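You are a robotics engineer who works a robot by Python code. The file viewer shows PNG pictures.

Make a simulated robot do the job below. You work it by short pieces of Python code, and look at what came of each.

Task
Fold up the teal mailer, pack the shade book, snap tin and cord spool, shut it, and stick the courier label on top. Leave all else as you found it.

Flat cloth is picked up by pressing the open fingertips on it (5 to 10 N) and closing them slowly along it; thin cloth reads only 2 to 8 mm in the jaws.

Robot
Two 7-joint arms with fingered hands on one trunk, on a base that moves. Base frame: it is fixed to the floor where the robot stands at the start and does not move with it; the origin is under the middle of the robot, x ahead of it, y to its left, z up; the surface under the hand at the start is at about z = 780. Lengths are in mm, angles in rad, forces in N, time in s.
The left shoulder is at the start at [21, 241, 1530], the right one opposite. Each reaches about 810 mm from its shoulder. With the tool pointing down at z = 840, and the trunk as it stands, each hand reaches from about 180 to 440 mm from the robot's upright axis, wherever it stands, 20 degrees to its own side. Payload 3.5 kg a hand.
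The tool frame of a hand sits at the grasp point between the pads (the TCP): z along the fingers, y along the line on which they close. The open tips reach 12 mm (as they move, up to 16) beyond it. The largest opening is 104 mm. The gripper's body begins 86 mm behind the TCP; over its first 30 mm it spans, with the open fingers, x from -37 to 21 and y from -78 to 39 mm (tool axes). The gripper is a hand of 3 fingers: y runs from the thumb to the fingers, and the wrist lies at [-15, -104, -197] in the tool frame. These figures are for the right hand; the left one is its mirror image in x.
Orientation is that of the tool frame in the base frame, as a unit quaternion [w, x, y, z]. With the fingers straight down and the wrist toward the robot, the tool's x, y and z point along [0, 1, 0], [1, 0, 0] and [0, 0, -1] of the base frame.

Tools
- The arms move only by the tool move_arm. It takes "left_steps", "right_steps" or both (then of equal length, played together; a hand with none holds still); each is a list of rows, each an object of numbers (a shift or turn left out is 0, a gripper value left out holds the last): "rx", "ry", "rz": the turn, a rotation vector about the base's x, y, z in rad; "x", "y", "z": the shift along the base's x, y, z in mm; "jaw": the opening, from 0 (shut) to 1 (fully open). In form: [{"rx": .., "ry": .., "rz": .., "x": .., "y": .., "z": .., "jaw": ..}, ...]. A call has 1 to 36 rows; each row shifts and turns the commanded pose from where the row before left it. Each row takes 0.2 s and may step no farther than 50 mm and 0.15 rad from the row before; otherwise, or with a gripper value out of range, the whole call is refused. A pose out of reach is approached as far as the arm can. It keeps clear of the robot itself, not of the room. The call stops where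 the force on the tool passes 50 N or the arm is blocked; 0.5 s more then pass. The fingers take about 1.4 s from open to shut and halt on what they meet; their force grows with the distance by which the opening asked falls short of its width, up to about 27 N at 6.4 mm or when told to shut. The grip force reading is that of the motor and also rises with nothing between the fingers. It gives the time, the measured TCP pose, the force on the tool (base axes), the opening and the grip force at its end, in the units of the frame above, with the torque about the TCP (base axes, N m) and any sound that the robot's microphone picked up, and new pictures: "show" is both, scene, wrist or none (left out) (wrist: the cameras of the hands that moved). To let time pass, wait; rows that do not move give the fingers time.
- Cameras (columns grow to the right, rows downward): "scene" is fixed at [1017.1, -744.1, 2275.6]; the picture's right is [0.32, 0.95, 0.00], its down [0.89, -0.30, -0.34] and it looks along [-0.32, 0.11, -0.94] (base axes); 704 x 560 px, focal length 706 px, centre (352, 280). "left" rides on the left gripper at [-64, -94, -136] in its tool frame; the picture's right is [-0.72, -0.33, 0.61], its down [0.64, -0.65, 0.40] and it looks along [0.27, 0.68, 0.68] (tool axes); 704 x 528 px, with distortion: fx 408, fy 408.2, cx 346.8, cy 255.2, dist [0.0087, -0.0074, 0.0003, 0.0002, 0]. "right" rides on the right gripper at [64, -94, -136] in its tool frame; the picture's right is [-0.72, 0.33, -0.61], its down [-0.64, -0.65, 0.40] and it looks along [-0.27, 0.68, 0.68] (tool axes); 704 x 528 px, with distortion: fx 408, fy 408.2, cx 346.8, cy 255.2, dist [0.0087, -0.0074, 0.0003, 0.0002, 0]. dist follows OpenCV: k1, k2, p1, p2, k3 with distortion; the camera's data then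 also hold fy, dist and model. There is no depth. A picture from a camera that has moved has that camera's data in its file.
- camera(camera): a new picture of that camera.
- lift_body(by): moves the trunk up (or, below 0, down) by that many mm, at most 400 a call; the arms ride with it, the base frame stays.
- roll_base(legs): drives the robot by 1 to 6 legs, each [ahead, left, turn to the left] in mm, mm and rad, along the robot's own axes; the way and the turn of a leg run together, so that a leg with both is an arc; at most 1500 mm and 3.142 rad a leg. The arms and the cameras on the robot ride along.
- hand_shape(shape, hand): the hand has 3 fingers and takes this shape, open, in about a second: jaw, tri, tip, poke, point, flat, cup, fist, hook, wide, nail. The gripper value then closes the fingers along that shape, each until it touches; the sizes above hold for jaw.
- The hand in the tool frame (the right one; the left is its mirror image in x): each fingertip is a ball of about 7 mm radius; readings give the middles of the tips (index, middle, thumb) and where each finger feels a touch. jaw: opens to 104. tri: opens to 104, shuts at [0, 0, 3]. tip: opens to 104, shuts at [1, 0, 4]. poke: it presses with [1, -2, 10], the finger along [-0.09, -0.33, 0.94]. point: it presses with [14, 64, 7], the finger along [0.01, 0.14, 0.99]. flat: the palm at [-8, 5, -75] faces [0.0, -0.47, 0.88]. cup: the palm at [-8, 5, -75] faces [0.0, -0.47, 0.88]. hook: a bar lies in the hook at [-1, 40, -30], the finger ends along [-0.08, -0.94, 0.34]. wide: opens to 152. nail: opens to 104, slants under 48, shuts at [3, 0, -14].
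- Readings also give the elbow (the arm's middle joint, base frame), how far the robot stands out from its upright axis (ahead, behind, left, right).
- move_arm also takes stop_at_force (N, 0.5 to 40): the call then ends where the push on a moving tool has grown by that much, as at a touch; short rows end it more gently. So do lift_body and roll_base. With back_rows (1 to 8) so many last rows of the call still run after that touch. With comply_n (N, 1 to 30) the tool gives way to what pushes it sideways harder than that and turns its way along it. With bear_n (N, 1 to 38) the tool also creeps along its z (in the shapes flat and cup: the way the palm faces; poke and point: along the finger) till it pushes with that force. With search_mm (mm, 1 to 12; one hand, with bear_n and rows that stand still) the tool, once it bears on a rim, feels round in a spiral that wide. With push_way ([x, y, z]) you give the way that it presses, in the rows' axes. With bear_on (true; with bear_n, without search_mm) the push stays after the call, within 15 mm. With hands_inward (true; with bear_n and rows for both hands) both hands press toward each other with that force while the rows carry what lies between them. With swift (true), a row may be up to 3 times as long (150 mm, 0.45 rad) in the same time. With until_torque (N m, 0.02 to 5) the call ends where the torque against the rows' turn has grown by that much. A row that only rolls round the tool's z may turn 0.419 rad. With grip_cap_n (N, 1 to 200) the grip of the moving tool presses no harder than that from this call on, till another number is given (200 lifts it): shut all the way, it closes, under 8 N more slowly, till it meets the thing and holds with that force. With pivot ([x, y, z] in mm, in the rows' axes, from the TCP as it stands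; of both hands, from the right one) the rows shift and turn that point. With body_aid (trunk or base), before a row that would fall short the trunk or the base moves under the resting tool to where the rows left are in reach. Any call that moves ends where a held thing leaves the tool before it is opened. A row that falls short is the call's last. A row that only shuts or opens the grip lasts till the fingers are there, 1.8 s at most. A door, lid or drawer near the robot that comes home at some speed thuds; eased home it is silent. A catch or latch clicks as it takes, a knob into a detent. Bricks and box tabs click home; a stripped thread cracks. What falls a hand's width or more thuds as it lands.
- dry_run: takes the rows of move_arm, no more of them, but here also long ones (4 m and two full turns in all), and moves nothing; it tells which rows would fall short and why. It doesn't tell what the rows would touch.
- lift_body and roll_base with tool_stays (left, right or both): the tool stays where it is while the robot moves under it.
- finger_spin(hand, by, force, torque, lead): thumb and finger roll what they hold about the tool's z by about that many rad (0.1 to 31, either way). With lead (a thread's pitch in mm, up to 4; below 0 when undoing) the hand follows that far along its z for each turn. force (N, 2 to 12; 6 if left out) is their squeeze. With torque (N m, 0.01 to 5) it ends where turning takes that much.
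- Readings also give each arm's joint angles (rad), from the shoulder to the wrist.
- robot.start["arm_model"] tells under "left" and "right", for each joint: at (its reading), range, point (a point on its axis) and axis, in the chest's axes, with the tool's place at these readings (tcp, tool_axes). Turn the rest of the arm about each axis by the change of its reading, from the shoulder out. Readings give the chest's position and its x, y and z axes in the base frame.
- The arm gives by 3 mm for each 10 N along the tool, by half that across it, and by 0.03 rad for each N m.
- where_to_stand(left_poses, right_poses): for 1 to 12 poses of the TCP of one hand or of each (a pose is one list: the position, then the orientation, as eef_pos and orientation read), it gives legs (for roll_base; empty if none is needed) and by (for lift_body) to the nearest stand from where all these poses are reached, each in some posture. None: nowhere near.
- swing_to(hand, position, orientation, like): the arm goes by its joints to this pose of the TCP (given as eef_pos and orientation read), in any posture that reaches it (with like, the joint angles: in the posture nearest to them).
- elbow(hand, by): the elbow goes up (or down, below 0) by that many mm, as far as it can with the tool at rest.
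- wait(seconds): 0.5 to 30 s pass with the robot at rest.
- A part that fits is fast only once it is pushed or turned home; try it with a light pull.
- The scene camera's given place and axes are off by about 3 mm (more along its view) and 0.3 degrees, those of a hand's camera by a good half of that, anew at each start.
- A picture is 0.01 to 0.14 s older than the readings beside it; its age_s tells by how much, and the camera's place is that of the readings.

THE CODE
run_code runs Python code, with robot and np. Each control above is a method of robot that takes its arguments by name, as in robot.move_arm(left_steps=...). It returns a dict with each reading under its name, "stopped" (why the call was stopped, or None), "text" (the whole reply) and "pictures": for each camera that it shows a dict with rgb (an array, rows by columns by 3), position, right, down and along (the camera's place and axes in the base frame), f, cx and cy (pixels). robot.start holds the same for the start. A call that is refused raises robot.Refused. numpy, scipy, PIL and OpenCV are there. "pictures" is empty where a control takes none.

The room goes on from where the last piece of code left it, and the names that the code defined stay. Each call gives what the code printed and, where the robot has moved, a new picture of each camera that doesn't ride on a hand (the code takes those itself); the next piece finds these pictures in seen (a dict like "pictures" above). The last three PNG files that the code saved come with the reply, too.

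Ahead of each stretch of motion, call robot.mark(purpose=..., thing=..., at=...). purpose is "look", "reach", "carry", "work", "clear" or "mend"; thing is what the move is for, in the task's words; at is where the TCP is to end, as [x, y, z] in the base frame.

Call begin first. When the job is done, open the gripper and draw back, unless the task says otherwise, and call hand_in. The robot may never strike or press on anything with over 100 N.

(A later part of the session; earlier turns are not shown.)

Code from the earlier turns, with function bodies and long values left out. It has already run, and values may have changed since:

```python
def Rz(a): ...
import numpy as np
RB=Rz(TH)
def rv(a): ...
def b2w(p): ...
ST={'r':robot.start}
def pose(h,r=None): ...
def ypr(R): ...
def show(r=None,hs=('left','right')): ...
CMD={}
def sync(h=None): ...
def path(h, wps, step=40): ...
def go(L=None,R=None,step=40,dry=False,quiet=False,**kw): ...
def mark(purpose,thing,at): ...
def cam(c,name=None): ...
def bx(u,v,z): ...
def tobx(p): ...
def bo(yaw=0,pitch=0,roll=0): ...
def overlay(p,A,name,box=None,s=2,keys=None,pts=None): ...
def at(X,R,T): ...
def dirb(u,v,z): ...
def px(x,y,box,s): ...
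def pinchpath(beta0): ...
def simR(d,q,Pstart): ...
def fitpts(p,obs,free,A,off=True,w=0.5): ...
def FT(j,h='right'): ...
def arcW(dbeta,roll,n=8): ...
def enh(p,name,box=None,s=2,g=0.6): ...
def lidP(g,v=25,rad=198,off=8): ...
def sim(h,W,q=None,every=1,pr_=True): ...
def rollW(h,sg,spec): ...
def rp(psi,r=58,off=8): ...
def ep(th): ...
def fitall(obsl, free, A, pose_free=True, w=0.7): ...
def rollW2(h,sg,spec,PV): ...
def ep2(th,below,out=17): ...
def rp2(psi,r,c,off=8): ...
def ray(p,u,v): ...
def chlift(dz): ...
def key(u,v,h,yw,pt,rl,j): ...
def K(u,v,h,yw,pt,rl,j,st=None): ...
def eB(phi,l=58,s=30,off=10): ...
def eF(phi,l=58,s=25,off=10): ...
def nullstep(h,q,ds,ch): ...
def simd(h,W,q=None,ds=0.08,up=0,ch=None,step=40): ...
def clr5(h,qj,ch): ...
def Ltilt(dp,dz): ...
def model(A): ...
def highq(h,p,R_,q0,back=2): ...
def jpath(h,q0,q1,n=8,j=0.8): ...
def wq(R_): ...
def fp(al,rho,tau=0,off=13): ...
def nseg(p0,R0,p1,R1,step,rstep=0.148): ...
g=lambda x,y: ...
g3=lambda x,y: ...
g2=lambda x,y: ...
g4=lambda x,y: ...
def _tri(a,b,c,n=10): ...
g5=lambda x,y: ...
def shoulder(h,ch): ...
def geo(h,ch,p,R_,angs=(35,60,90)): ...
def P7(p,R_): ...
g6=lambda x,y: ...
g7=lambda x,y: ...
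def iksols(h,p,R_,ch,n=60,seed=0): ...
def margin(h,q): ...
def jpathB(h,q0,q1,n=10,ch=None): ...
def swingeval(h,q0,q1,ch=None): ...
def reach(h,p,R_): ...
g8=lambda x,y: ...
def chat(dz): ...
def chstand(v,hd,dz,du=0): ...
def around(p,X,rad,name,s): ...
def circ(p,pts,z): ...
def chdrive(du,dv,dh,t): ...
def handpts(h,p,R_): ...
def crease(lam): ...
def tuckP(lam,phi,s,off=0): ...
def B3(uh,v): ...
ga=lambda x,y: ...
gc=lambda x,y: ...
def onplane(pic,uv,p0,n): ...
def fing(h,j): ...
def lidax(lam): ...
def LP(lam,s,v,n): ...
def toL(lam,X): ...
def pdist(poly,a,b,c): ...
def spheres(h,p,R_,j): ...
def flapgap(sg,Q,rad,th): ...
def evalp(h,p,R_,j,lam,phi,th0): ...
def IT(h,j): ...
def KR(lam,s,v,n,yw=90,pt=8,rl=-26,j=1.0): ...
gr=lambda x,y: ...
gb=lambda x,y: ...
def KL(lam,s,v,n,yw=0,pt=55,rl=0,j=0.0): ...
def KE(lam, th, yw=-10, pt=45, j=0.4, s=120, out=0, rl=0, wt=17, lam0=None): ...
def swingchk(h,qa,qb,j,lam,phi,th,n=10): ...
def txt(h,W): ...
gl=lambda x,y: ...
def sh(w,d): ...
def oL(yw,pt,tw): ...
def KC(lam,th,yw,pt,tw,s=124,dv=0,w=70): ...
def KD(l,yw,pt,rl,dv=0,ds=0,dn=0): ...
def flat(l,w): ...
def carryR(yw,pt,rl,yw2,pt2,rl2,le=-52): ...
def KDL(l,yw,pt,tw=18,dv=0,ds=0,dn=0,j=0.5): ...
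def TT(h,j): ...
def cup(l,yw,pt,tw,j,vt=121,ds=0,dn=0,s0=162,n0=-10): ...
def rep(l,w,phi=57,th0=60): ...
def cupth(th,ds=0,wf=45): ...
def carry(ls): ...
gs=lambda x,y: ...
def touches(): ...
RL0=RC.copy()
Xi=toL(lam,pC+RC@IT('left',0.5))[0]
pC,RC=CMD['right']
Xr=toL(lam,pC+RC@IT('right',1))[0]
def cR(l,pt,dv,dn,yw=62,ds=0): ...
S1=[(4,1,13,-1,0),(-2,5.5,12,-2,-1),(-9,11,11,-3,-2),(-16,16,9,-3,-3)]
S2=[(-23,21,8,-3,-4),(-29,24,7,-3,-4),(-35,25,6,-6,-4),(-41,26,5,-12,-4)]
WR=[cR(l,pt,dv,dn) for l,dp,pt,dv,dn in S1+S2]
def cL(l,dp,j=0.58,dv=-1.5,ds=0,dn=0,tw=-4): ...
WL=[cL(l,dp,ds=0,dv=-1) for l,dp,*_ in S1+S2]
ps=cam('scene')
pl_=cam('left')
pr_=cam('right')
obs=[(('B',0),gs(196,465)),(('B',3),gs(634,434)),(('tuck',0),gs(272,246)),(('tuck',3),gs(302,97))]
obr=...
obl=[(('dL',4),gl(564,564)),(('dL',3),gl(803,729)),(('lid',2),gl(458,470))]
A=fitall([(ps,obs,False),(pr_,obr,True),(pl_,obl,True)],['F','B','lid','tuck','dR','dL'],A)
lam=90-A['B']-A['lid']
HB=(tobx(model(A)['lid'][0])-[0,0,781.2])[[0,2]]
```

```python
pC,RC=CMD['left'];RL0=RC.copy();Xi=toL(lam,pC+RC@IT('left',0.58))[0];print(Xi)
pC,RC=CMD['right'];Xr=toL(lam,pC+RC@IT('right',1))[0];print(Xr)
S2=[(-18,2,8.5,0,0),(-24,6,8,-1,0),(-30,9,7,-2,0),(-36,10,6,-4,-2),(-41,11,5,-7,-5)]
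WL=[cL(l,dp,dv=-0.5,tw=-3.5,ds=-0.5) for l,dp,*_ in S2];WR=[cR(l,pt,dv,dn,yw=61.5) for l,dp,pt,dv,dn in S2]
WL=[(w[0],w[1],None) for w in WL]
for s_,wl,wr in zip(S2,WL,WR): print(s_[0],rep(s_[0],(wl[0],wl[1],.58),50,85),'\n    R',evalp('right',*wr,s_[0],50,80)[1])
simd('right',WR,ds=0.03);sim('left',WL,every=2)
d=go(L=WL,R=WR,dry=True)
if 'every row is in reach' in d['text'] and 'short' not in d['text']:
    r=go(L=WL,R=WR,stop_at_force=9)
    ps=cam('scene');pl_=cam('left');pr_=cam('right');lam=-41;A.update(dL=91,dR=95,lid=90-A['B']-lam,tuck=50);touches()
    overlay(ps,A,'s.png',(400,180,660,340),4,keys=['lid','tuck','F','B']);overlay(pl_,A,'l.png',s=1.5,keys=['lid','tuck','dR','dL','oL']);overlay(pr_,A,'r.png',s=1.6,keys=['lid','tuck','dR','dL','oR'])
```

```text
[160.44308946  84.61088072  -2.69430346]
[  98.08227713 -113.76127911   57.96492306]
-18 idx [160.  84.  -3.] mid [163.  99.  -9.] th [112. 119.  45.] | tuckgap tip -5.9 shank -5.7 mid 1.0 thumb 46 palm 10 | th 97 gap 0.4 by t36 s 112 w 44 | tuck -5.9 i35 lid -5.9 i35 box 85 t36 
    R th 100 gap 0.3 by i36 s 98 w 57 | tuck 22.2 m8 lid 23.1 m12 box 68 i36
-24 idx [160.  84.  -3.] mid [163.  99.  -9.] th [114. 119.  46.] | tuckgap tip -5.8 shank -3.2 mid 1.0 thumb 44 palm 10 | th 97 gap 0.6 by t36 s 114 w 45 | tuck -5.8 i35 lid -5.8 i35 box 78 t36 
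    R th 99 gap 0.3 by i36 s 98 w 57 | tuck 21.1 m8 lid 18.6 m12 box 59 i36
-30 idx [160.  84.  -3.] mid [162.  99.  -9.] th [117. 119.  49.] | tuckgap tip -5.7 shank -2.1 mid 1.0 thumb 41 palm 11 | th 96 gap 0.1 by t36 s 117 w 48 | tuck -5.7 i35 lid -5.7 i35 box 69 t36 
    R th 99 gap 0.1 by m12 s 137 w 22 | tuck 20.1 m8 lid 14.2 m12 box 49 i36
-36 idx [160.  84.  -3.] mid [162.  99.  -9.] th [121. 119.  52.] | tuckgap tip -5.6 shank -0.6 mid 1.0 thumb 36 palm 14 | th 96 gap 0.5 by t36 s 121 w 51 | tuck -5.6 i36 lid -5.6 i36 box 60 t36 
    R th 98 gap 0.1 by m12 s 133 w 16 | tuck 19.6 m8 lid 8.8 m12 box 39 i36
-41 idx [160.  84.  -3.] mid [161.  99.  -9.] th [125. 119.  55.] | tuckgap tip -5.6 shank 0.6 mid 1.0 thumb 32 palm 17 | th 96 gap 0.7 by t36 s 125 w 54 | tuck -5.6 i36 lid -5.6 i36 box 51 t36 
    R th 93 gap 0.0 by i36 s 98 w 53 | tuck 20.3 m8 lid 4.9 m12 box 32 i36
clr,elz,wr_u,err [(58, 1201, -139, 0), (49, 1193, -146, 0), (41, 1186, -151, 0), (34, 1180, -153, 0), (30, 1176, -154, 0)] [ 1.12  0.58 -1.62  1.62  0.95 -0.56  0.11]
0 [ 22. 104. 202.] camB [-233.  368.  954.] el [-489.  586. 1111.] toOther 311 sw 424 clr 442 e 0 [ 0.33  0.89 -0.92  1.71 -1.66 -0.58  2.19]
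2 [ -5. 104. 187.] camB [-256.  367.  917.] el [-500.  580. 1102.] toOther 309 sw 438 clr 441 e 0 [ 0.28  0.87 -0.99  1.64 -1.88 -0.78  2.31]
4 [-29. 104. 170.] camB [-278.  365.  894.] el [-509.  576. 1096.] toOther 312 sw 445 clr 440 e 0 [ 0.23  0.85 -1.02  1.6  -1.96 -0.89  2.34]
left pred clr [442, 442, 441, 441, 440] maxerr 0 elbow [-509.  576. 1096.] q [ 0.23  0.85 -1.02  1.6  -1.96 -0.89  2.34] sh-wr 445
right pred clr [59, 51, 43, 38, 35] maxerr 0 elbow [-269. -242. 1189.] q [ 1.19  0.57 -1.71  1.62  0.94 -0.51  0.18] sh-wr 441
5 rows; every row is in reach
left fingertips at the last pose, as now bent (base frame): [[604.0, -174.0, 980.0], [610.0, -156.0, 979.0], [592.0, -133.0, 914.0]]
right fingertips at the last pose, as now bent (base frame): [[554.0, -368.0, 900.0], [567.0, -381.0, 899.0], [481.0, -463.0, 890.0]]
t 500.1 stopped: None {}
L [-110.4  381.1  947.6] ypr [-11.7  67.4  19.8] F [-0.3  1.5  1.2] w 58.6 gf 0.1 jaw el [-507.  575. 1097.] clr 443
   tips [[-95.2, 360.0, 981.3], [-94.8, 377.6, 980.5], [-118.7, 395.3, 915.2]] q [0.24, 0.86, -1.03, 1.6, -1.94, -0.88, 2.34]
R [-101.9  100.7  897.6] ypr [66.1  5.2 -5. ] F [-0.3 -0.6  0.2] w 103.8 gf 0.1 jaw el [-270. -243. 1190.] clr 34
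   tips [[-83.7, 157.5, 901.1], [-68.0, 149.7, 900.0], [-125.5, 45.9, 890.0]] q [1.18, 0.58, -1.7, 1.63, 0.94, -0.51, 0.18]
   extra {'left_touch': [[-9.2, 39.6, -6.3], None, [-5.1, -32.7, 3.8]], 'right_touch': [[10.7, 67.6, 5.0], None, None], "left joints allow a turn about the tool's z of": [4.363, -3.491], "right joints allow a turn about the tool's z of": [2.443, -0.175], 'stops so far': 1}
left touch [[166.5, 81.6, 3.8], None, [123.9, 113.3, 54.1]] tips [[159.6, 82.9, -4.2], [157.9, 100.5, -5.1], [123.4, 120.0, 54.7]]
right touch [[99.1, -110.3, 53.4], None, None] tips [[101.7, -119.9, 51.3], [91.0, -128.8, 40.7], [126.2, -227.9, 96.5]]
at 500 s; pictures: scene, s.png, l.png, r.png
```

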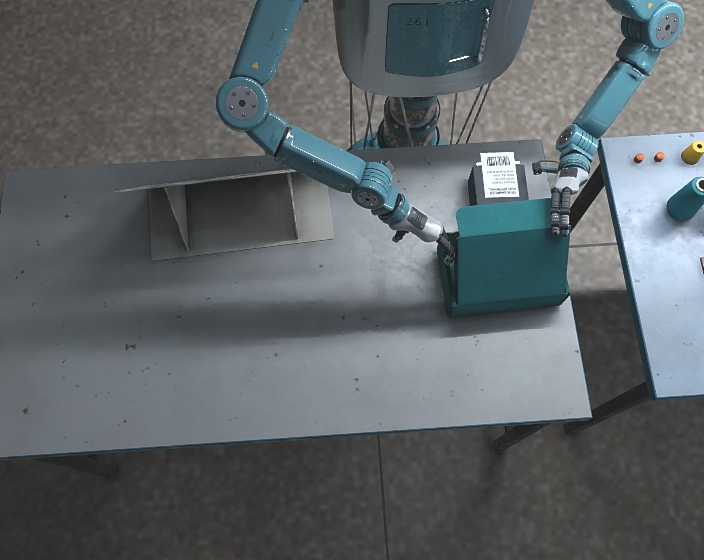

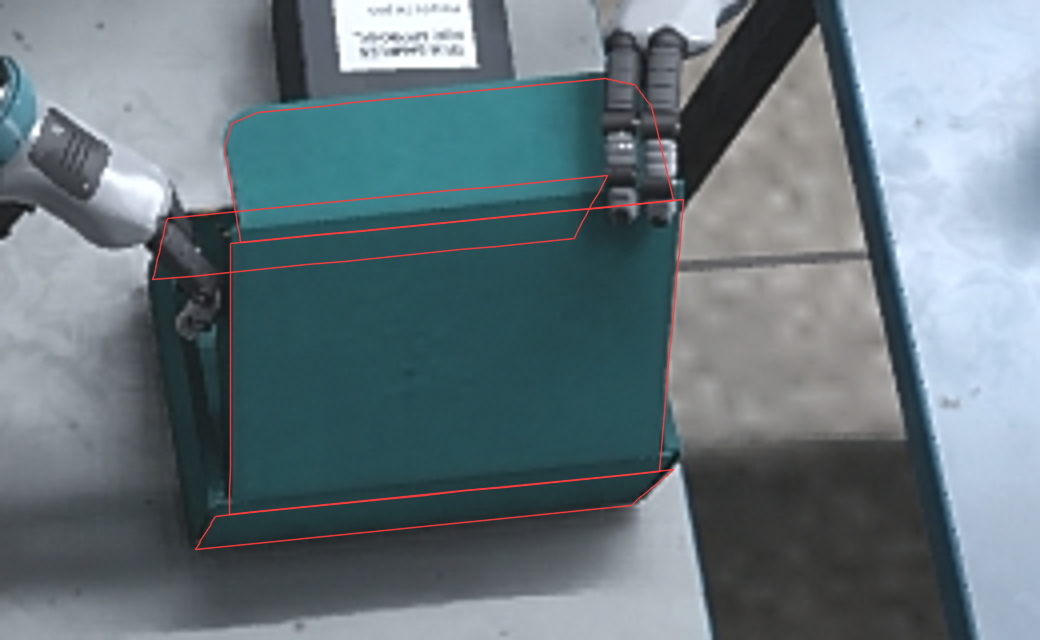

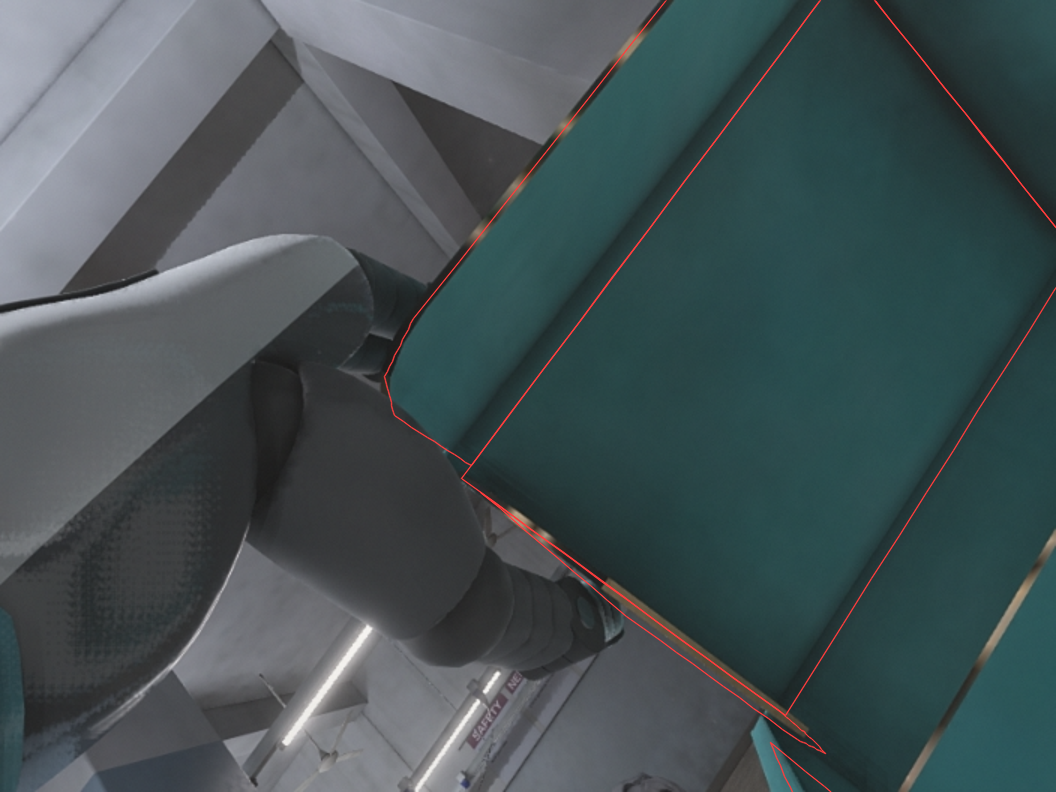

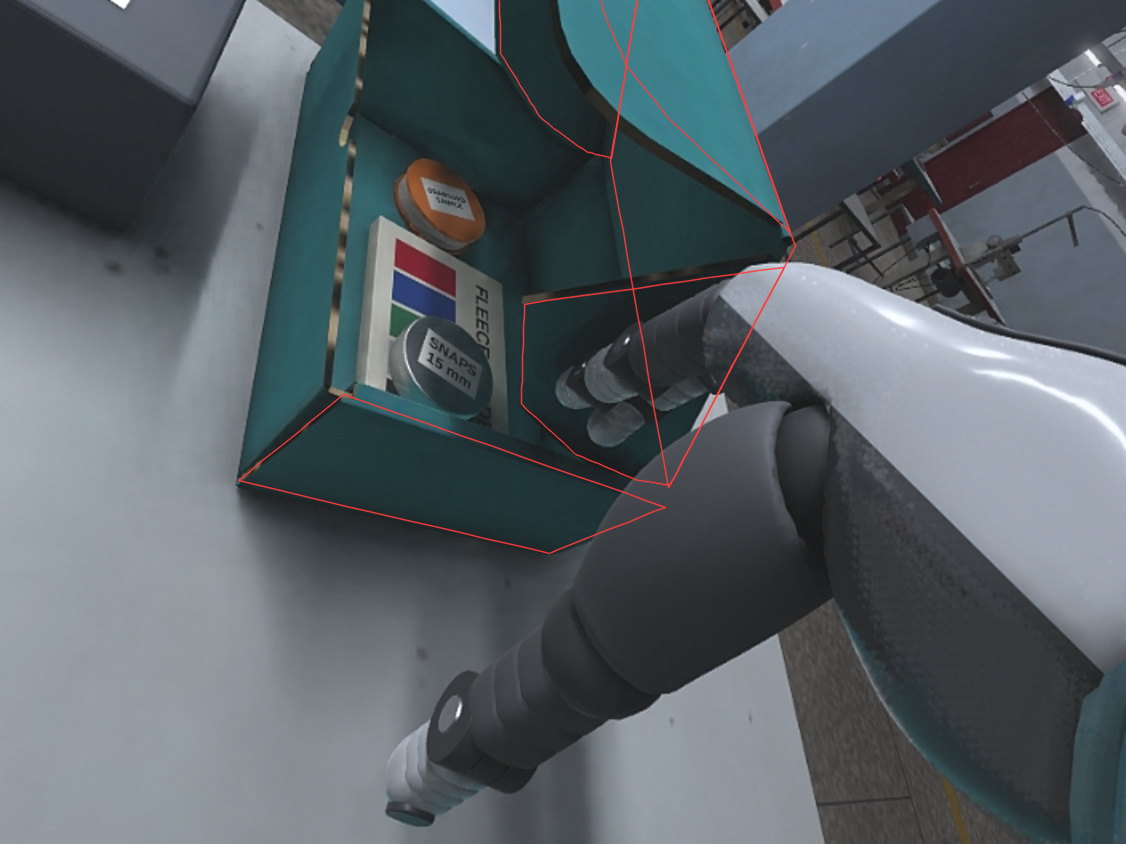

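```python
gs=lambda x,y:px(x,y,(400,180),4)
obs=[(('B',0),gs(197,545)),(('B',3),gs(637,511)),(('tuck',0),gs(237,230)),(('lid',2),gs(683,181)),(('tuck',3),gs(258,106))]
obr=[(('oR',1),gr(547,554)),(('oR',0),gr(238,484)),(('dR',4),gr(526,299)),(('F',1),gr(330,392)),(('F',3),gr(308,71)),(('tuck',0),gr(783,228)),(('tuck',1),gr(612,113))]
obl=[(('dL',4),gl(609,583)),(('lid',2),gl(448,462))]
A=fitall([(ps,obs,False),(pr_,obr,True),(pl_,obl,True)],['F','B','lid','tuck','dR','dL'],A)
lam=90-A['B']-A['lid'];HB=(tobx(model(A)['lid'][0])-[0,0,781.2])[[0,2]];print('lam',lam,HB);touches()
overlay(ps,A,'s.png',(400,180,660,340),4,keys=['lid','tuck','F','B']);overlay(pr_,A,'r.png',s=1.6,keys=['lid','tuck','dR','F','oR'])
WR=[KR(lam,s,v,n,yw=62,pt=pt,rl=rl) for s,v,n,pt,rl in [(98,-130,42,5,-5),(90,-133,10,4,-4),(86,-127,-20,3,-3),(85,-88,-20,3,-3),(85,-45,-14,3,-3)]]
for w in path('right',WR): print(evalp('right',*w,lam,A['tuck'],89)[1])
simd('right',WR+[KR(l,85,-42,-7,yw=62,pt=3,rl=-3) for l in (lam,-57,-74,-90)],ds=0.03)
```

```text
c [-73.2 278.5] yaw 4.6 {'F': 87.5, 'B': 94.7, 'lid': 34.5, 'tuck': 59.2, 'dR': 91.3, 'dL': 92.8} off [-0.8 -0.7 -1.3  0.3 -1.2  0.6] res [-0.2  1.4 -1.4 -1.6  0.5 -0.7 -0.3  0.4 -1.3  0.  -0.6 -0.5 -0.9  0.2
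 -0.  -0.5  0.  -6.2  0.   0.3 -1.8  0.2  2.   0.1 -3.7  6.2  1.4  0.2
 -0.8  0.4  0.3  0.2 -0.7  0.1]
lam -39.13707131490696 [74.71622416 76.74317013]
left touch [[159.1, 81.6, 0.3], None, [114.9, 113.4, 49.1]] tips [[152.5, 82.9, -8.0], [150.8, 100.5, -8.9], [114.3, 120.1, 49.7]]
right touch [[90.7, -110.2, 48.3], None, None] tips [[93.4, -119.8, 46.3], [83.0, -128.8, 35.4], [116.7, -227.7, 92.6]]
th 89 gap 5.8 by i36 s 98 w 42 | tuck 26.2 m10 lid 9.2 m12 box 42 i36
th 89 gap 9.3 by i36 s 90 w 10 | tuck 34.0 i8 lid 12.1 i36 box 56 i36
th 89 gap 14.8 by i36 s 86 w -20 | tuck 47.8 i9 lid 14.8 i36 box 72 i36
th 89 gap 25.1 by i34 s 88 w -22 | tuck 38.0 i6 lid 11.5 i36 box 71 i36
th 89 gap 33.1 by t12 s 155 w -11 | tuck 35.2 i6 lid 8.5 i36 box 69 i36
th 89 gap 11.9 by t12 s 155 w -8 | tuck 16.4 t11 lid 5.5 i36 box 67 t36
clr,elz,wr_u,err [(42, 1195, -151, 0), (70, 1210, -117, 0), (94, 1217, -88, 0), (94, 1212, -90, 0), (92, 1206, -94, 0), (90, 1201, -98, 0), (84, 1195, -104, 0), (66, 1182, -123, 0), (47, 1166, -135, 0), (30, 1152, -141, 0)] [ 1.08  0.29 -1.61  1.34  0.99 -0.58  0.08]
at 500 s; pictures: s.png, r.png
```

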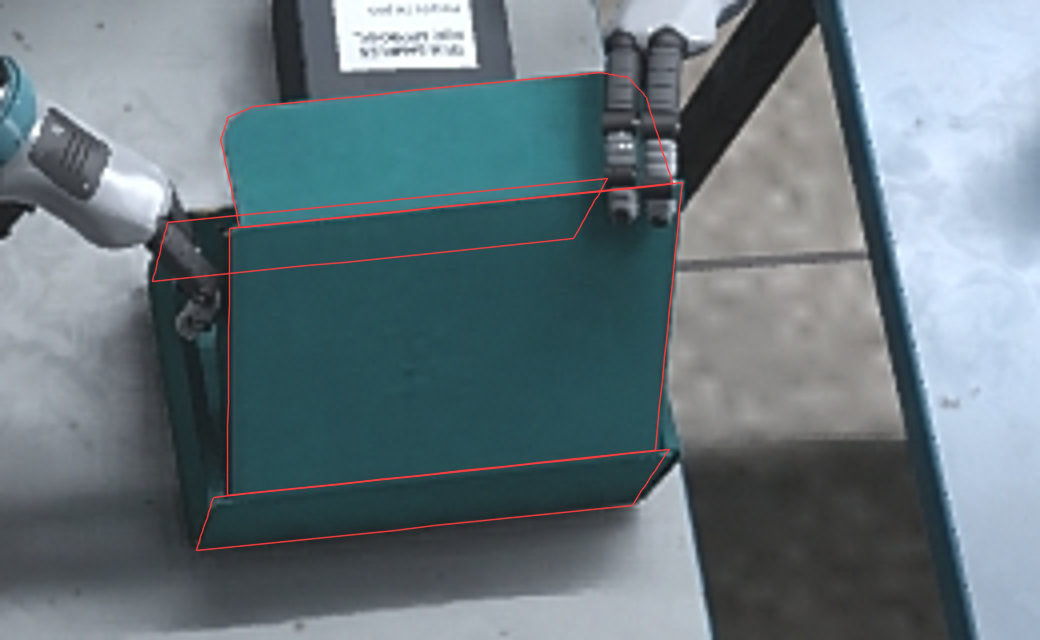

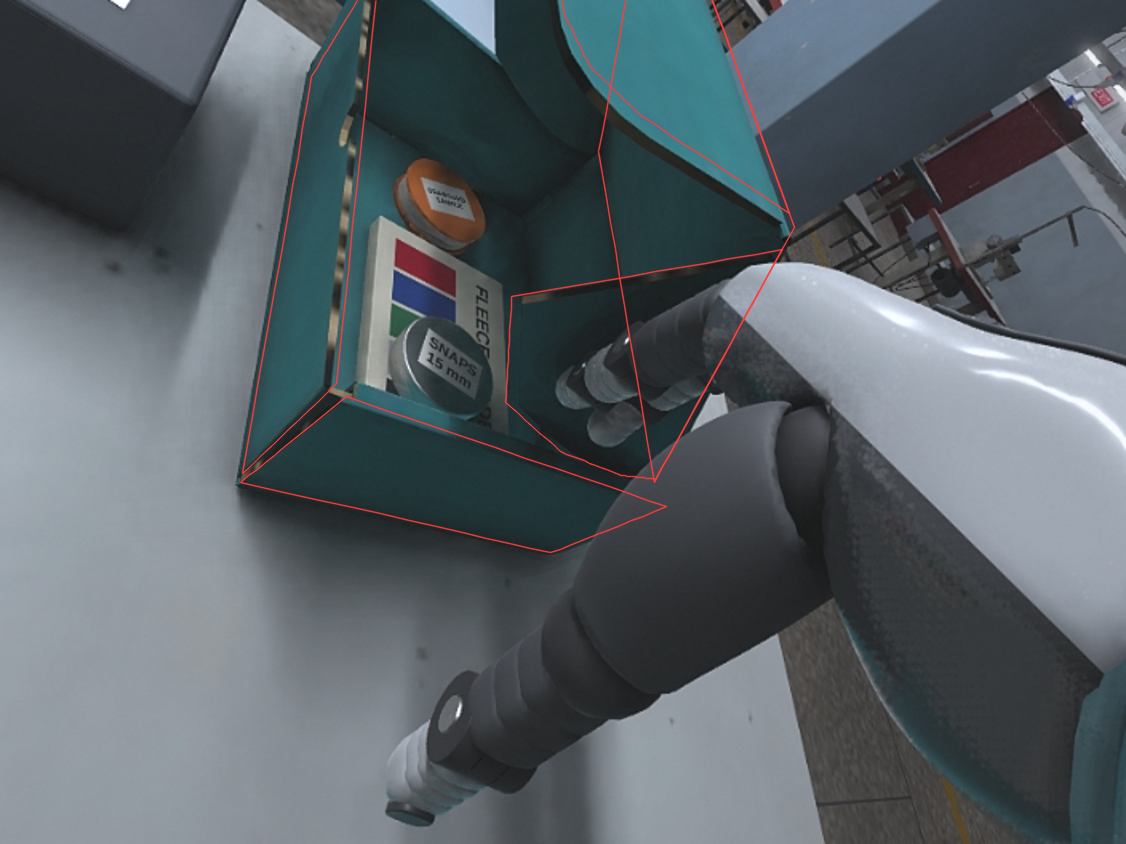

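```python
A['B']=89.8
A=fitall([(ps,obs,False),(pr_,obr,True),(pl_,obl,True)],['F','lid','tuck','dR','dL'],A)
lam=90-A['B']-A['lid'];HB=(tobx(model(A)['lid'][0])-[0,0,781.2])[[0,2]];print('lam',lam,HB);touches()
WR=[KR(lam,s,v,n,yw=64,pt=pt,rl=rl) for s,v,n,pt,rl in [(98,-131,42,5,-5),(90,-134,10,4,-4),(86,-128,-21,2,-3),(85,-90,-21,1,-3),(85,-50,-16,0,-3)]]
for w in path('right',WR): print(evalp('right',*w,lam,A['tuck'],89)[1])
simd('right',WR+[KR(l,85,-48,-7,yw=64,pt=0,rl=-3) for l in (lam,-57,-74,-90)],ds=0.03)
d=go(R=WR,dry=True)
if 'every row is in reach' in d['text']:
    mark('reach','teal mailer: lid',KR(lam,85,-48,-8,yw=64,pt=0,rl=-3)[0])
    r=go(R=WR,quiet=True)
    r=go(R=[KR(lam,85,-48,-3,yw=64,pt=0,rl=-3)+(5,)],stop_at_force=2.0);show(r,('left',));touches()
    ps=cam('scene');pr_=cam('right')
    overlay(ps,A,'s.png',(400,180,660,340),4,keys=['lid','tuck','F','B']);overlay(pr_,A,'r.png',s=1.6,keys=['lid','tuck','dR','F','oR'])
```

```text
c [-75.4 278.5] yaw 4.58 {'F': 88.0, 'lid': 40.7, 'tuck': 54.9, 'dR': 94.4, 'dL': 92.9} off [ 0.3 -1.  -0.5  0.3 -1.2  3.9] res [-0.4  0.4 -1.5 -2.5  0.6  0.4 -0.4  1.5 -1.   0.1  0.2 -0.7 -0.4  0.1
 -0.1 -1.3 -0.3 -4.4 -0.   0.3 -2.2 -0.2  1.3  0.1 -1.2  9.7  2.   0.2
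 -0.8  2.7  0.8  0.4 -1.   0. ]
lam -40.51367048323266 [81.26878016 76.99953089]
left touch [[161.7, 81.5, -0.1], None, [118.7, 113.3, 49.8]] tips [[154.9, 82.8, -8.1], [153.2, 100.4, -9.0], [118.1, 119.9, 50.4]]
right touch [[94.4, -110.4, 49.6], None, None] tips [[97.1, -120.0, 47.5], [86.5, -129.0, 36.9], [121.5, -227.8, 93.2]]
th 89 gap 6.8 by i36 s 98 w 42 | tuck 27.5 m10 lid 9.7 m12 box 40 i36
th 89 gap 10.3 by i36 s 90 w 10 | tuck 36.2 i9 lid 13.0 i36 box 55 i36
th 89 gap 16.2 by i36 s 86 w -21 | tuck 50.6 i10 lid 16.2 i36 box 72 i36
th 89 gap 24.1 by i36 s 85 w -21 | tuck 42.2 i7 lid 12.5 i36 box 71 i36
th 89 gap 39.0 by t12 s 156 w -20 | tuck 40.1 i6 lid 10.0 i36 box 70 i36
th 89 gap 20.0 by t14 s 153 w -15 | tuck 24.4 t12 lid 7.5 i36 box 68 i36
clr,elz,wr_u,err [(45, 1201, -142, 0), (74, 1214, -109, 0), (100, 1222, -78, 0), (104, 1220, -79, 0), (104, 1216, -82, 0), (104, 1213, -85, 0), (97, 1207, -92, 0), (81, 1196, -109, 0), (62, 1181, -122, 0), (45, 1167, -127, 0)] [ 1.15  0.27 -1.66  1.29  1.12 -0.6  -0.02]
right pred clr [46, 76, 105, 110, 113, 116] maxerr 0 elbow [-227. -146. 1231.] q [ 1.39  0.25 -1.79  1.24  1.45 -0.59 -0.12] sh-wr 505
6 rows; every row is in reach
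right fingertips at the last pose, as now bent (base frame): [[624.0, -312.0, 936.0], [636.0, -323.0, 935.0], [553.0, -409.0, 936.0]]
t 503.3 stopped: stopped in row 3 (right hand): the force on the tool changed by as much as was asked; the commanded pose now lies on the row's line, as far along as the tool got {}
R [-60.6 176.3 932.3] ypr [68.5  0.1 -2.8] F [0.7 0.7 1.9] w 103.3 gf 0.2 jaw el [-227. -149. 1226.] clr 113
   tips [[-44.8, 232.7, 929.7], [-28.5, 226.4, 929.1], [-82.5, 120.3, 930.0]] q [1.38, 0.25, -1.81, 1.28, 1.4, -0.57, -0.05]
   extra {'left_touch': [[-9.9, 39.2, -6.7], None, [-5.2, -32.2, 2.7]], 'right_touch': [[9.5, 55.9, 5.7], None, None], "right joints allow a turn about the tool's z of": [0.0, 0.0], 'stops so far': 1, 'stopped in row 3 (right hand)': "the force on the tool changed by as much as was asked; the commanded pose now lies on the row's line, as far along as the tool got"}
t 503.3 stopped: stopped in row 3 (right hand): the force on the tool changed by as much as was asked; the commanded pose now lies on the row's line, as far along as the tool got {}
L [-109.2  380.9  945. ] ypr [-11.7  67.3  19.8] F [0.2 0.8 0.5] w 57.8 gf 0.0 jaw el [-506.  576. 1098.] clr 443
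   tips [[-93.9, 359.4, 976.8], [-93.6, 377.4, 977.9], [-118.4, 394.2, 913.4]] q [0.24, 0.86, -1.03, 1.6, -1.95, -0.88, 2.34]
   extra {'left_touch': [[-9.9, 39.2, -6.7], None, [-5.2, -32.2, 2.7]], 'right_touch': [[9.5, 55.9, 5.7], None, None], "right joints allow a turn about the tool's z of": [0.0, 0.0], 'stops so far': 1, 'stopped in row 3 (right hand)': "the force on the tool changed by as much as was asked; the commanded pose now lies on the row's line, as far along as the tool got"}
left touch [[159.0, 80.8, 1.5], None, [117.2, 112.9, 50.8]] tips [[150.8, 82.1, -6.1], [150.4, 100.1, -8.2], [116.6, 118.8, 51.4]]
right touch [[89.6, -48.8, 0.1], None, None] tips [[89.7, -48.0, -5.1], [79.0, -55.7, -16.7], [120.2, -157.1, 30.1]]
at 503 s; pictures: scene, s.png, r.png
```

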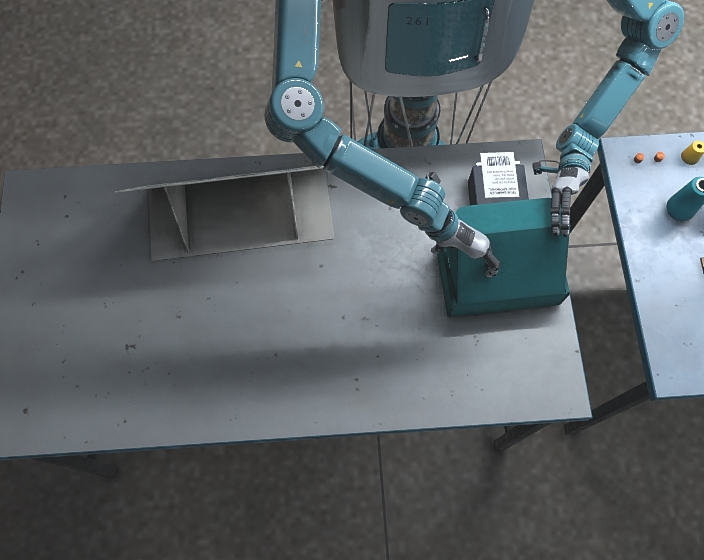

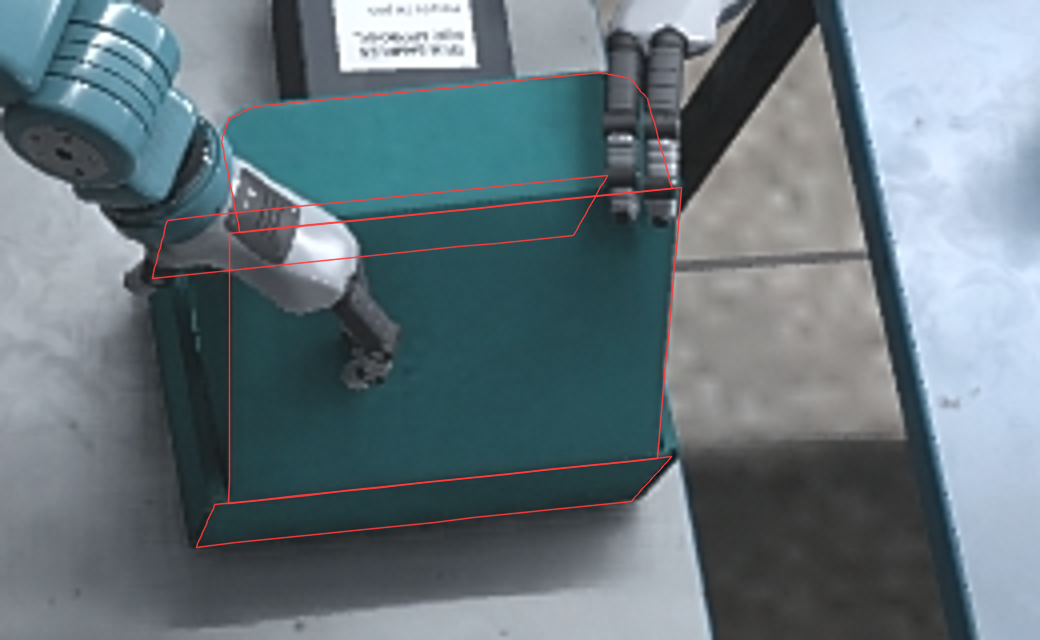

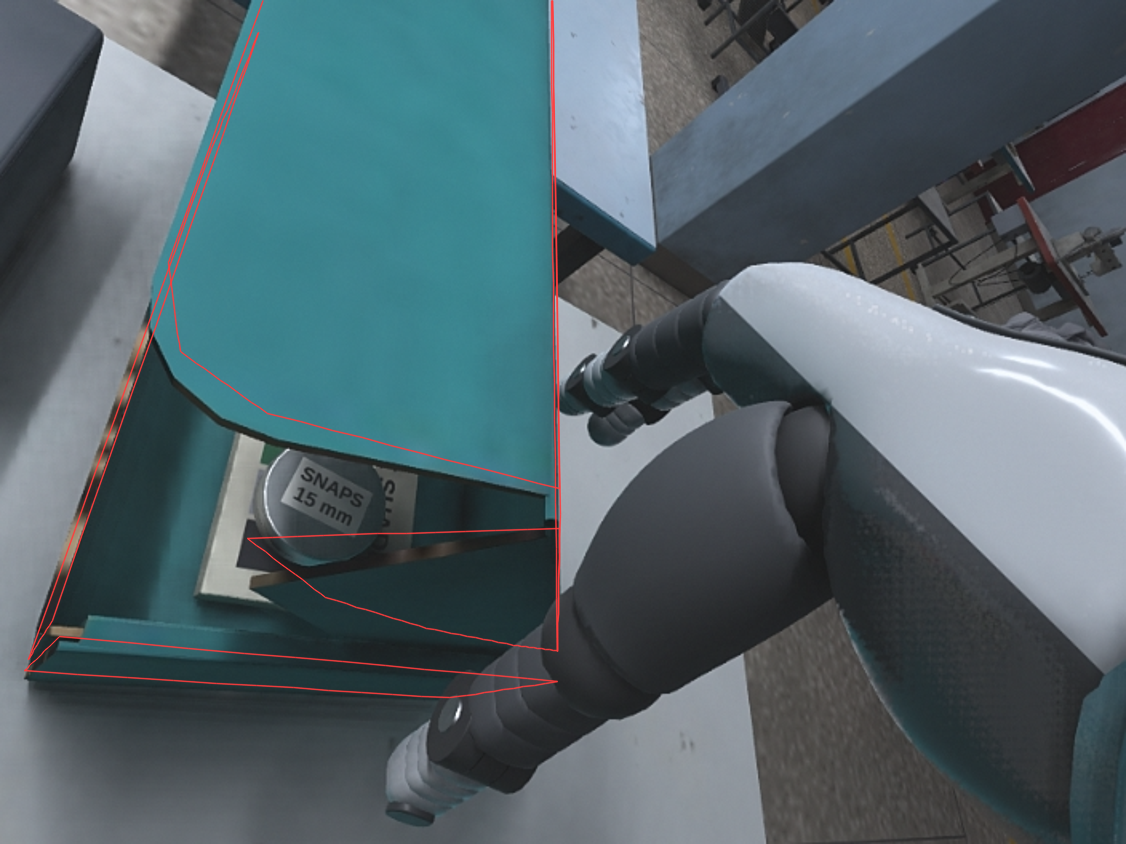

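```python
sync('right');pC,RC=CMD['right'];RR0=RC.copy();Xr=toL(lam,pC+RC@IT('right',1))[0];print(Xr)
def lidR(beta,ds=0,dn=0): return (at(LP(beta-90,Xr[0]+ds,Xr[1],Xr[2]+dn),RR0,IT('right',1)),RR0,None)
JL=0.57
def TH(u,v,h,yw=-15,pt=32,tw=5): R_=oL(yw,pt,tw);return (at(bx(u,v,781.2+h),R_,TT('left',JL)),R_,None)
def tkp(beta,phi,b,off=9,H=None):
    H=HB if H is None else H;be=np.radians(beta);t=np.radians(beta-phi)
    return np.array(H)+159*np.array([-np.cos(be),np.sin(be)])+b*np.array([-np.cos(t),np.sin(t)])+off*np.array([np.sin(t),np.cos(t)])
pC,RC=CMD['left'];t0=tobx(pC+RC@TT('left',JL))-[0,0,781.2];print(t0,tkp(33,52,42))
betas=[49,46.5,43.5,40.5,37.5,35,33,33,33]
WL=[(pC+dirb(0,10,8),RC,None),TH(-48,135,146,-5,61,15),TH(-63,135,155,-7,54,13),TH(-77,133,165,-9,47,11),TH(-89,127,176,-11,41,9),TH(-95,98,182,-13,36,7),TH(-97,64,180,-15,33,5),TH(-97,32,174),TH(-97,8,167)]
WR=[lidR(b_) for b_ in betas]
print(len(path('left',WL)),len(path('right',WR)))
for b_,w in zip(betas,WL): print(b_,rep(b_-90,(w[0],w[1],JL),52,88))
d=go(L=WL,R=WR,dry=True)
fut=[TH(*np.insert(tkp(b_,f,bb),1,8)) for b_,f,bb in [(33,70,42),(31,90,42),(30,108,42),(18,102,35)]]
print(txt('left',WL+fut));sim('left',WL+fut,every=2)
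```

```text
[ 87.19860488 -47.73925999  -5.72108567]
[-34.85680107 118.79101926 135.85033711] [-94.72173371 158.43294215]
10 9
49 idx [161.  94. -13.] mid [162. 109. -19.] th [127. 129.  44.] | tuckgap tip 3.7 shank 8.2 mid 11.1 thumb 28 palm 23 | th 88 gap 3.3 by t36 s 127 w 44 | tuck 3.7 i33 lid 3.7 i33 box 59 t36
46.5 idx [160. 108. -20.] mid [160. 123. -25.] th [139. 135.  46.] | tuckgap tip 11.0 shank 15.2 mid 19.7 thumb 21 palm 41 | th 88 gap 9.5 by t36 s 139 w 47 | tuck 11.0 i33 lid 11.0 i33 box 62 t36
43.5 idx [168. 108. -26.] mid [167. 124. -31.] th [158. 135.  43.] | tuckgap tip 19.3 shank 27.7 mid 26.4 thumb 17 palm 64 | th 88 gap 17.8 by t36 s 158 w 43 | tuck 16.6 t20 lid 19.3 i36 box 71 t36
40.5 idx [175. 106. -34.] mid [173. 122. -38.] th [178. 133.  36.] | tuckgap tip 29.0 shank 40.4 mid 34.0 thumb 14 palm 88 | th 88 gap 30.5 by t36 s 178 w 36 | tuck 14.3 t32 lid 29.0 i36 box 81 t36
37.5 idx [182. 100. -43.] mid [180. 116. -47.] th [195. 127.  25.] | tuckgap tip 40.8 shank 53.9 mid 43.5 thumb 13 palm 109 | th 88 gap 42.0 by t36 s 195 w 26 | tuck 12.5 t36 lid 36.8 t36 box 92 t36
35 idx [183.  71. -51.] mid [179.  86. -55.] th [205.  98.  15.] | tuckgap tip 47.8 shank 61.6 mid 49.9 thumb 18 palm 119 | th 88 gap 49.2 by t36 s 205 w 14 | tuck 17.7 t36 lid 39.0 t36 box 98 t36
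33 idx [178.  37. -53.] mid [174.  52. -57.] th [206.  64.  11.] | tuckgap tip 48.1 shank 61.8 mid 50.1 thumb 21 palm 120 | th 88 gap 66.5 by t36 s 206 w 9 | tuck 21.1 t36 lid 38.8 t36 box 96 t36
33 idx [174.   5. -48.] mid [170.  20. -51.] th [202.  32.  16.] | tuckgap tip 41.4 shank 54.9 mid 43.6 thumb 15 palm 113 | th 88 gap 89.9 by t36 s 202 w 13 | tuck 15.5 t36 lid 37.1 t36 box 90 t36
33 idx [170. -19. -42.] mid [166.  -4. -45.] th [199.   8.  22.] | tuckgap tip 34.6 shank 48.0 mid 37.1 thumb 9 palm 107 | th 88 gap 110.0 by t36 s 199 w 18 | tuck 8.8 t36 lid 34.6 i36 box 83 t36
left pred clr [450, 443, 437, 439, 440, 438, 411, 379, 346, 322] maxerr 0 elbow [-470.  569. 1102.] q [ 0.41  0.81 -1.09  2.19 -0.43 -0.92  1.21] sh-wr 318
right pred clr [112, 110, 108, 105, 103, 101, 98, 97, 97, 97] maxerr 0 elbow [-229. -154. 1222.] q [ 1.36  0.27 -1.84  1.34  1.29 -0.54  0.05] sh-wr 491
10 rows; every row is in reach
left fingertips at the last pose, as now bent (base frame): [[561.0, -269.0, 982.0], [565.0, -251.0, 981.0], [509.0, -227.0, 946.0]]
right fingertips at the last pose, as now bent (base frame): [[598.0, -306.0, 911.0], [612.0, -316.0, 911.0], [529.0, -402.0, 912.0]]
every row is in reach
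0 [-27. 114. 178.] camB [-279.  375.  902.] el [-510.  583. 1107.] toOther 249 sw 442 clr 450 e 0 [ 0.23  0.89 -1.02  1.62 -1.95 -0.9   2.36]
2 [-33. 124. 179.] camB [-290.  363.  932.] el [-528.  591. 1113.] toOther 258 sw 407 clr 437 e 0 [ 0.14  0.93 -0.92  1.8  -1.64 -0.8   2.16]
4 [-55. 122. 193.] camB [-314.  364.  991.] el [-536.  620. 1152.] toOther 257 sw 348 clr 440 e 0 [ 0.11  1.09 -0.86  2.06 -1.13 -0.65  1.86]
6 [-68.  87. 206.] camB [-318.  332. 1037.] el [-513.  625. 1163.] toOther 224 sw 308 clr 411 e 0 [ 0.28  1.11 -0.96  2.23 -0.57 -0.72  1.46]
8 [-68.  21. 196.] camB [-309.  268. 1040.] el [-478.  587. 1120.] toOther 168 sw 310 clr 346 e 0 [ 0.4   0.9  -1.06  2.22 -0.4  -0.88  1.24]
10 [-62.  -3. 167.] camB [-301.  244. 1011.] el [-472.  562. 1096.] toOther 159 sw 337 clr 320 e 0 [ 0.39  0.79 -1.09  2.11 -0.48 -0.86  1.25]
12 [-45.  -3. 139.] camB [-284.  245.  983.] el [-468.  551. 1087.] toOther 170 sw 369 clr 319 e 0 [ 0.39  0.74 -1.09  1.97 -0.53 -0.78  1.29]
13 [-54.  -3. 114.] camB [-293.  245.  958.] el [-479.  544. 1078.] toOther 190 sw 383 clr 319 e 0 [ 0.33  0.71 -1.08  1.91 -0.63 -0.73  1.35]
at 503 s; pictures: scene
```

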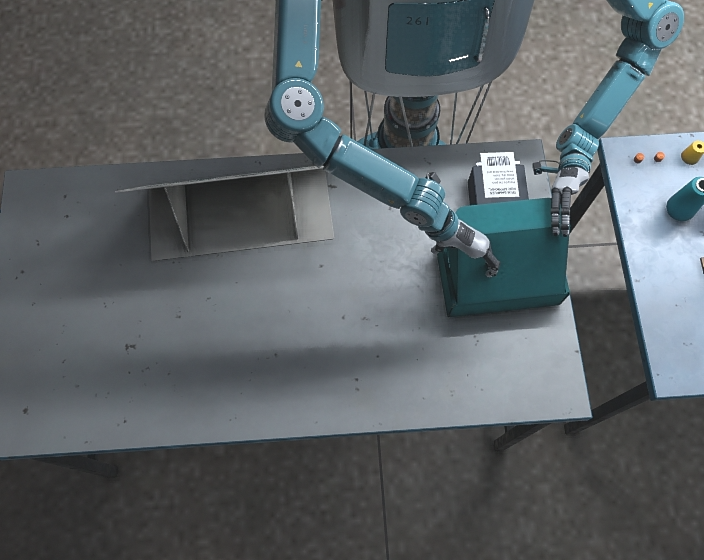

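```python
WLa=WL[:5];n=len(path('left',WLa));WRa=[lidR(b_,ds=-1) for b_ in np.linspace(48.5,33,n)]
mark('work','teal mailer: lid',WRa[-1][0])
r=go(L=WLa,R=WRa,stop_at_force=10);lam=-57;touches()
ps=cam('scene');pr_=cam('right');pl_=cam('left');A.update(lid=90-A['B']-lam,tuck=52,dR=89,dL=89)
overlay(ps,A,'s.png',(400,180,660,340),4,keys=['lid','tuck','F','B']);overlay(pr_,A,'r.png',s=1.6,keys=['lid','tuck','F','oR']);overlay(pl_,A,'l.png',s=1.5,keys=['lid','tuck','F','oL'])
```

```text
Traceback (most recent call last):
  File "code273", line 2, in <module>
    mark('work','teal mailer: lid',WRa[-1][0])
    ~~~~^^^^^^^^^^^^^^^^^^^^^^^^^^^^^^^^^^^^^^
  File "code5", line 7, in Bx
    c,s=np.cos(TH),np.sin(TH); return np.array([C[0]+c*u-s*v,C[1]+s*u+c*v,z])
        ~~~~~~^^^^
TypeError: loop of ufunc does not support argument 0 of type function which has no callable cos method
at 503 s; pictures: none, as the robot has not moved
```

```python
THP=TH;TH=float(np.arctan2(RB[1,0],RB[0,0]));print(TH,b2w(pose('left')[0]),ST['r']['left_eef_pos'])
assert np.linalg.norm(b2w(pose('left')[0])-ST['r']['left_eef_pos'])<0.01
mark('work','teal mailer: lid',WRa[-1][0])
r=go(L=WLa,R=WRa,stop_at_force=10);lam=-57;touches()
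ps=cam('scene');pr_=cam('right');pl_=cam('left');A.update(lid=90-A['B']-lam,tuck=52,dR=89,dL=89)
overlay(ps,A,'s.png',(400,180,660,340),4,keys=['lid','tuck','F','B']);overlay(pr_,A,'r.png',s=1.6,keys=['lid','tuck','F','oR']);overlay(pl_,A,'l.png',s=1.5,keys=['lid','tuck','F','oL'])
```

```text
-0.2993239667170275 [ 596.7 -148.8  945. ] [596.7, -148.8, 945.0]
t 506.5 stopped: None {}
L [-149.3  391.4  979.2] ypr [-13.4  39.6   5.8] F [0.3 0.6 0.2] w 60.3 gf 0.1 jaw el [-528.  632. 1168.] clr 440
   tips [[-121.5, 376.4, 999.2], [-117.1, 393.0, 1000.9], [-175.3, 400.9, 953.2]] q [0.18, 1.16, -0.9, 2.15, -0.83, -0.65, 1.68]
R [-75.9 176.8 916. ] ypr [68.3  0.8 -2.9] F [1.1 1.7 4.9] w 101.2 gf 0.0 jaw el [-230. -153. 1219.] clr 98
   tips [[-60.4, 231.3, 914.6], [-43.7, 226.9, 913.5], [-97.9, 120.9, 913.0]] q [1.35, 0.27, -1.82, 1.33, 1.29, -0.54, 0.04]
   extra {'right_touch': [[9.4, 55.2, 6.7], None, None], "left joints allow a turn about the tool's z of": [4.887, -2.443], "right joints allow a turn about the tool's z of": [0.0, 0.0], 'stops so far': 1}
left touch [] tips [[176.9, 101.3, -53.2], [173.0, 117.4, -57.8], [195.2, 130.0, 13.4]]
right touch [[89.7, -47.7, -3.0], None, None] tips [[89.5, -48.2, -9.1], [75.2, -54.0, -17.1], [127.4, -155.3, 17.4]]
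at 507 s; pictures: scene, s.png, r.png, l.png
```

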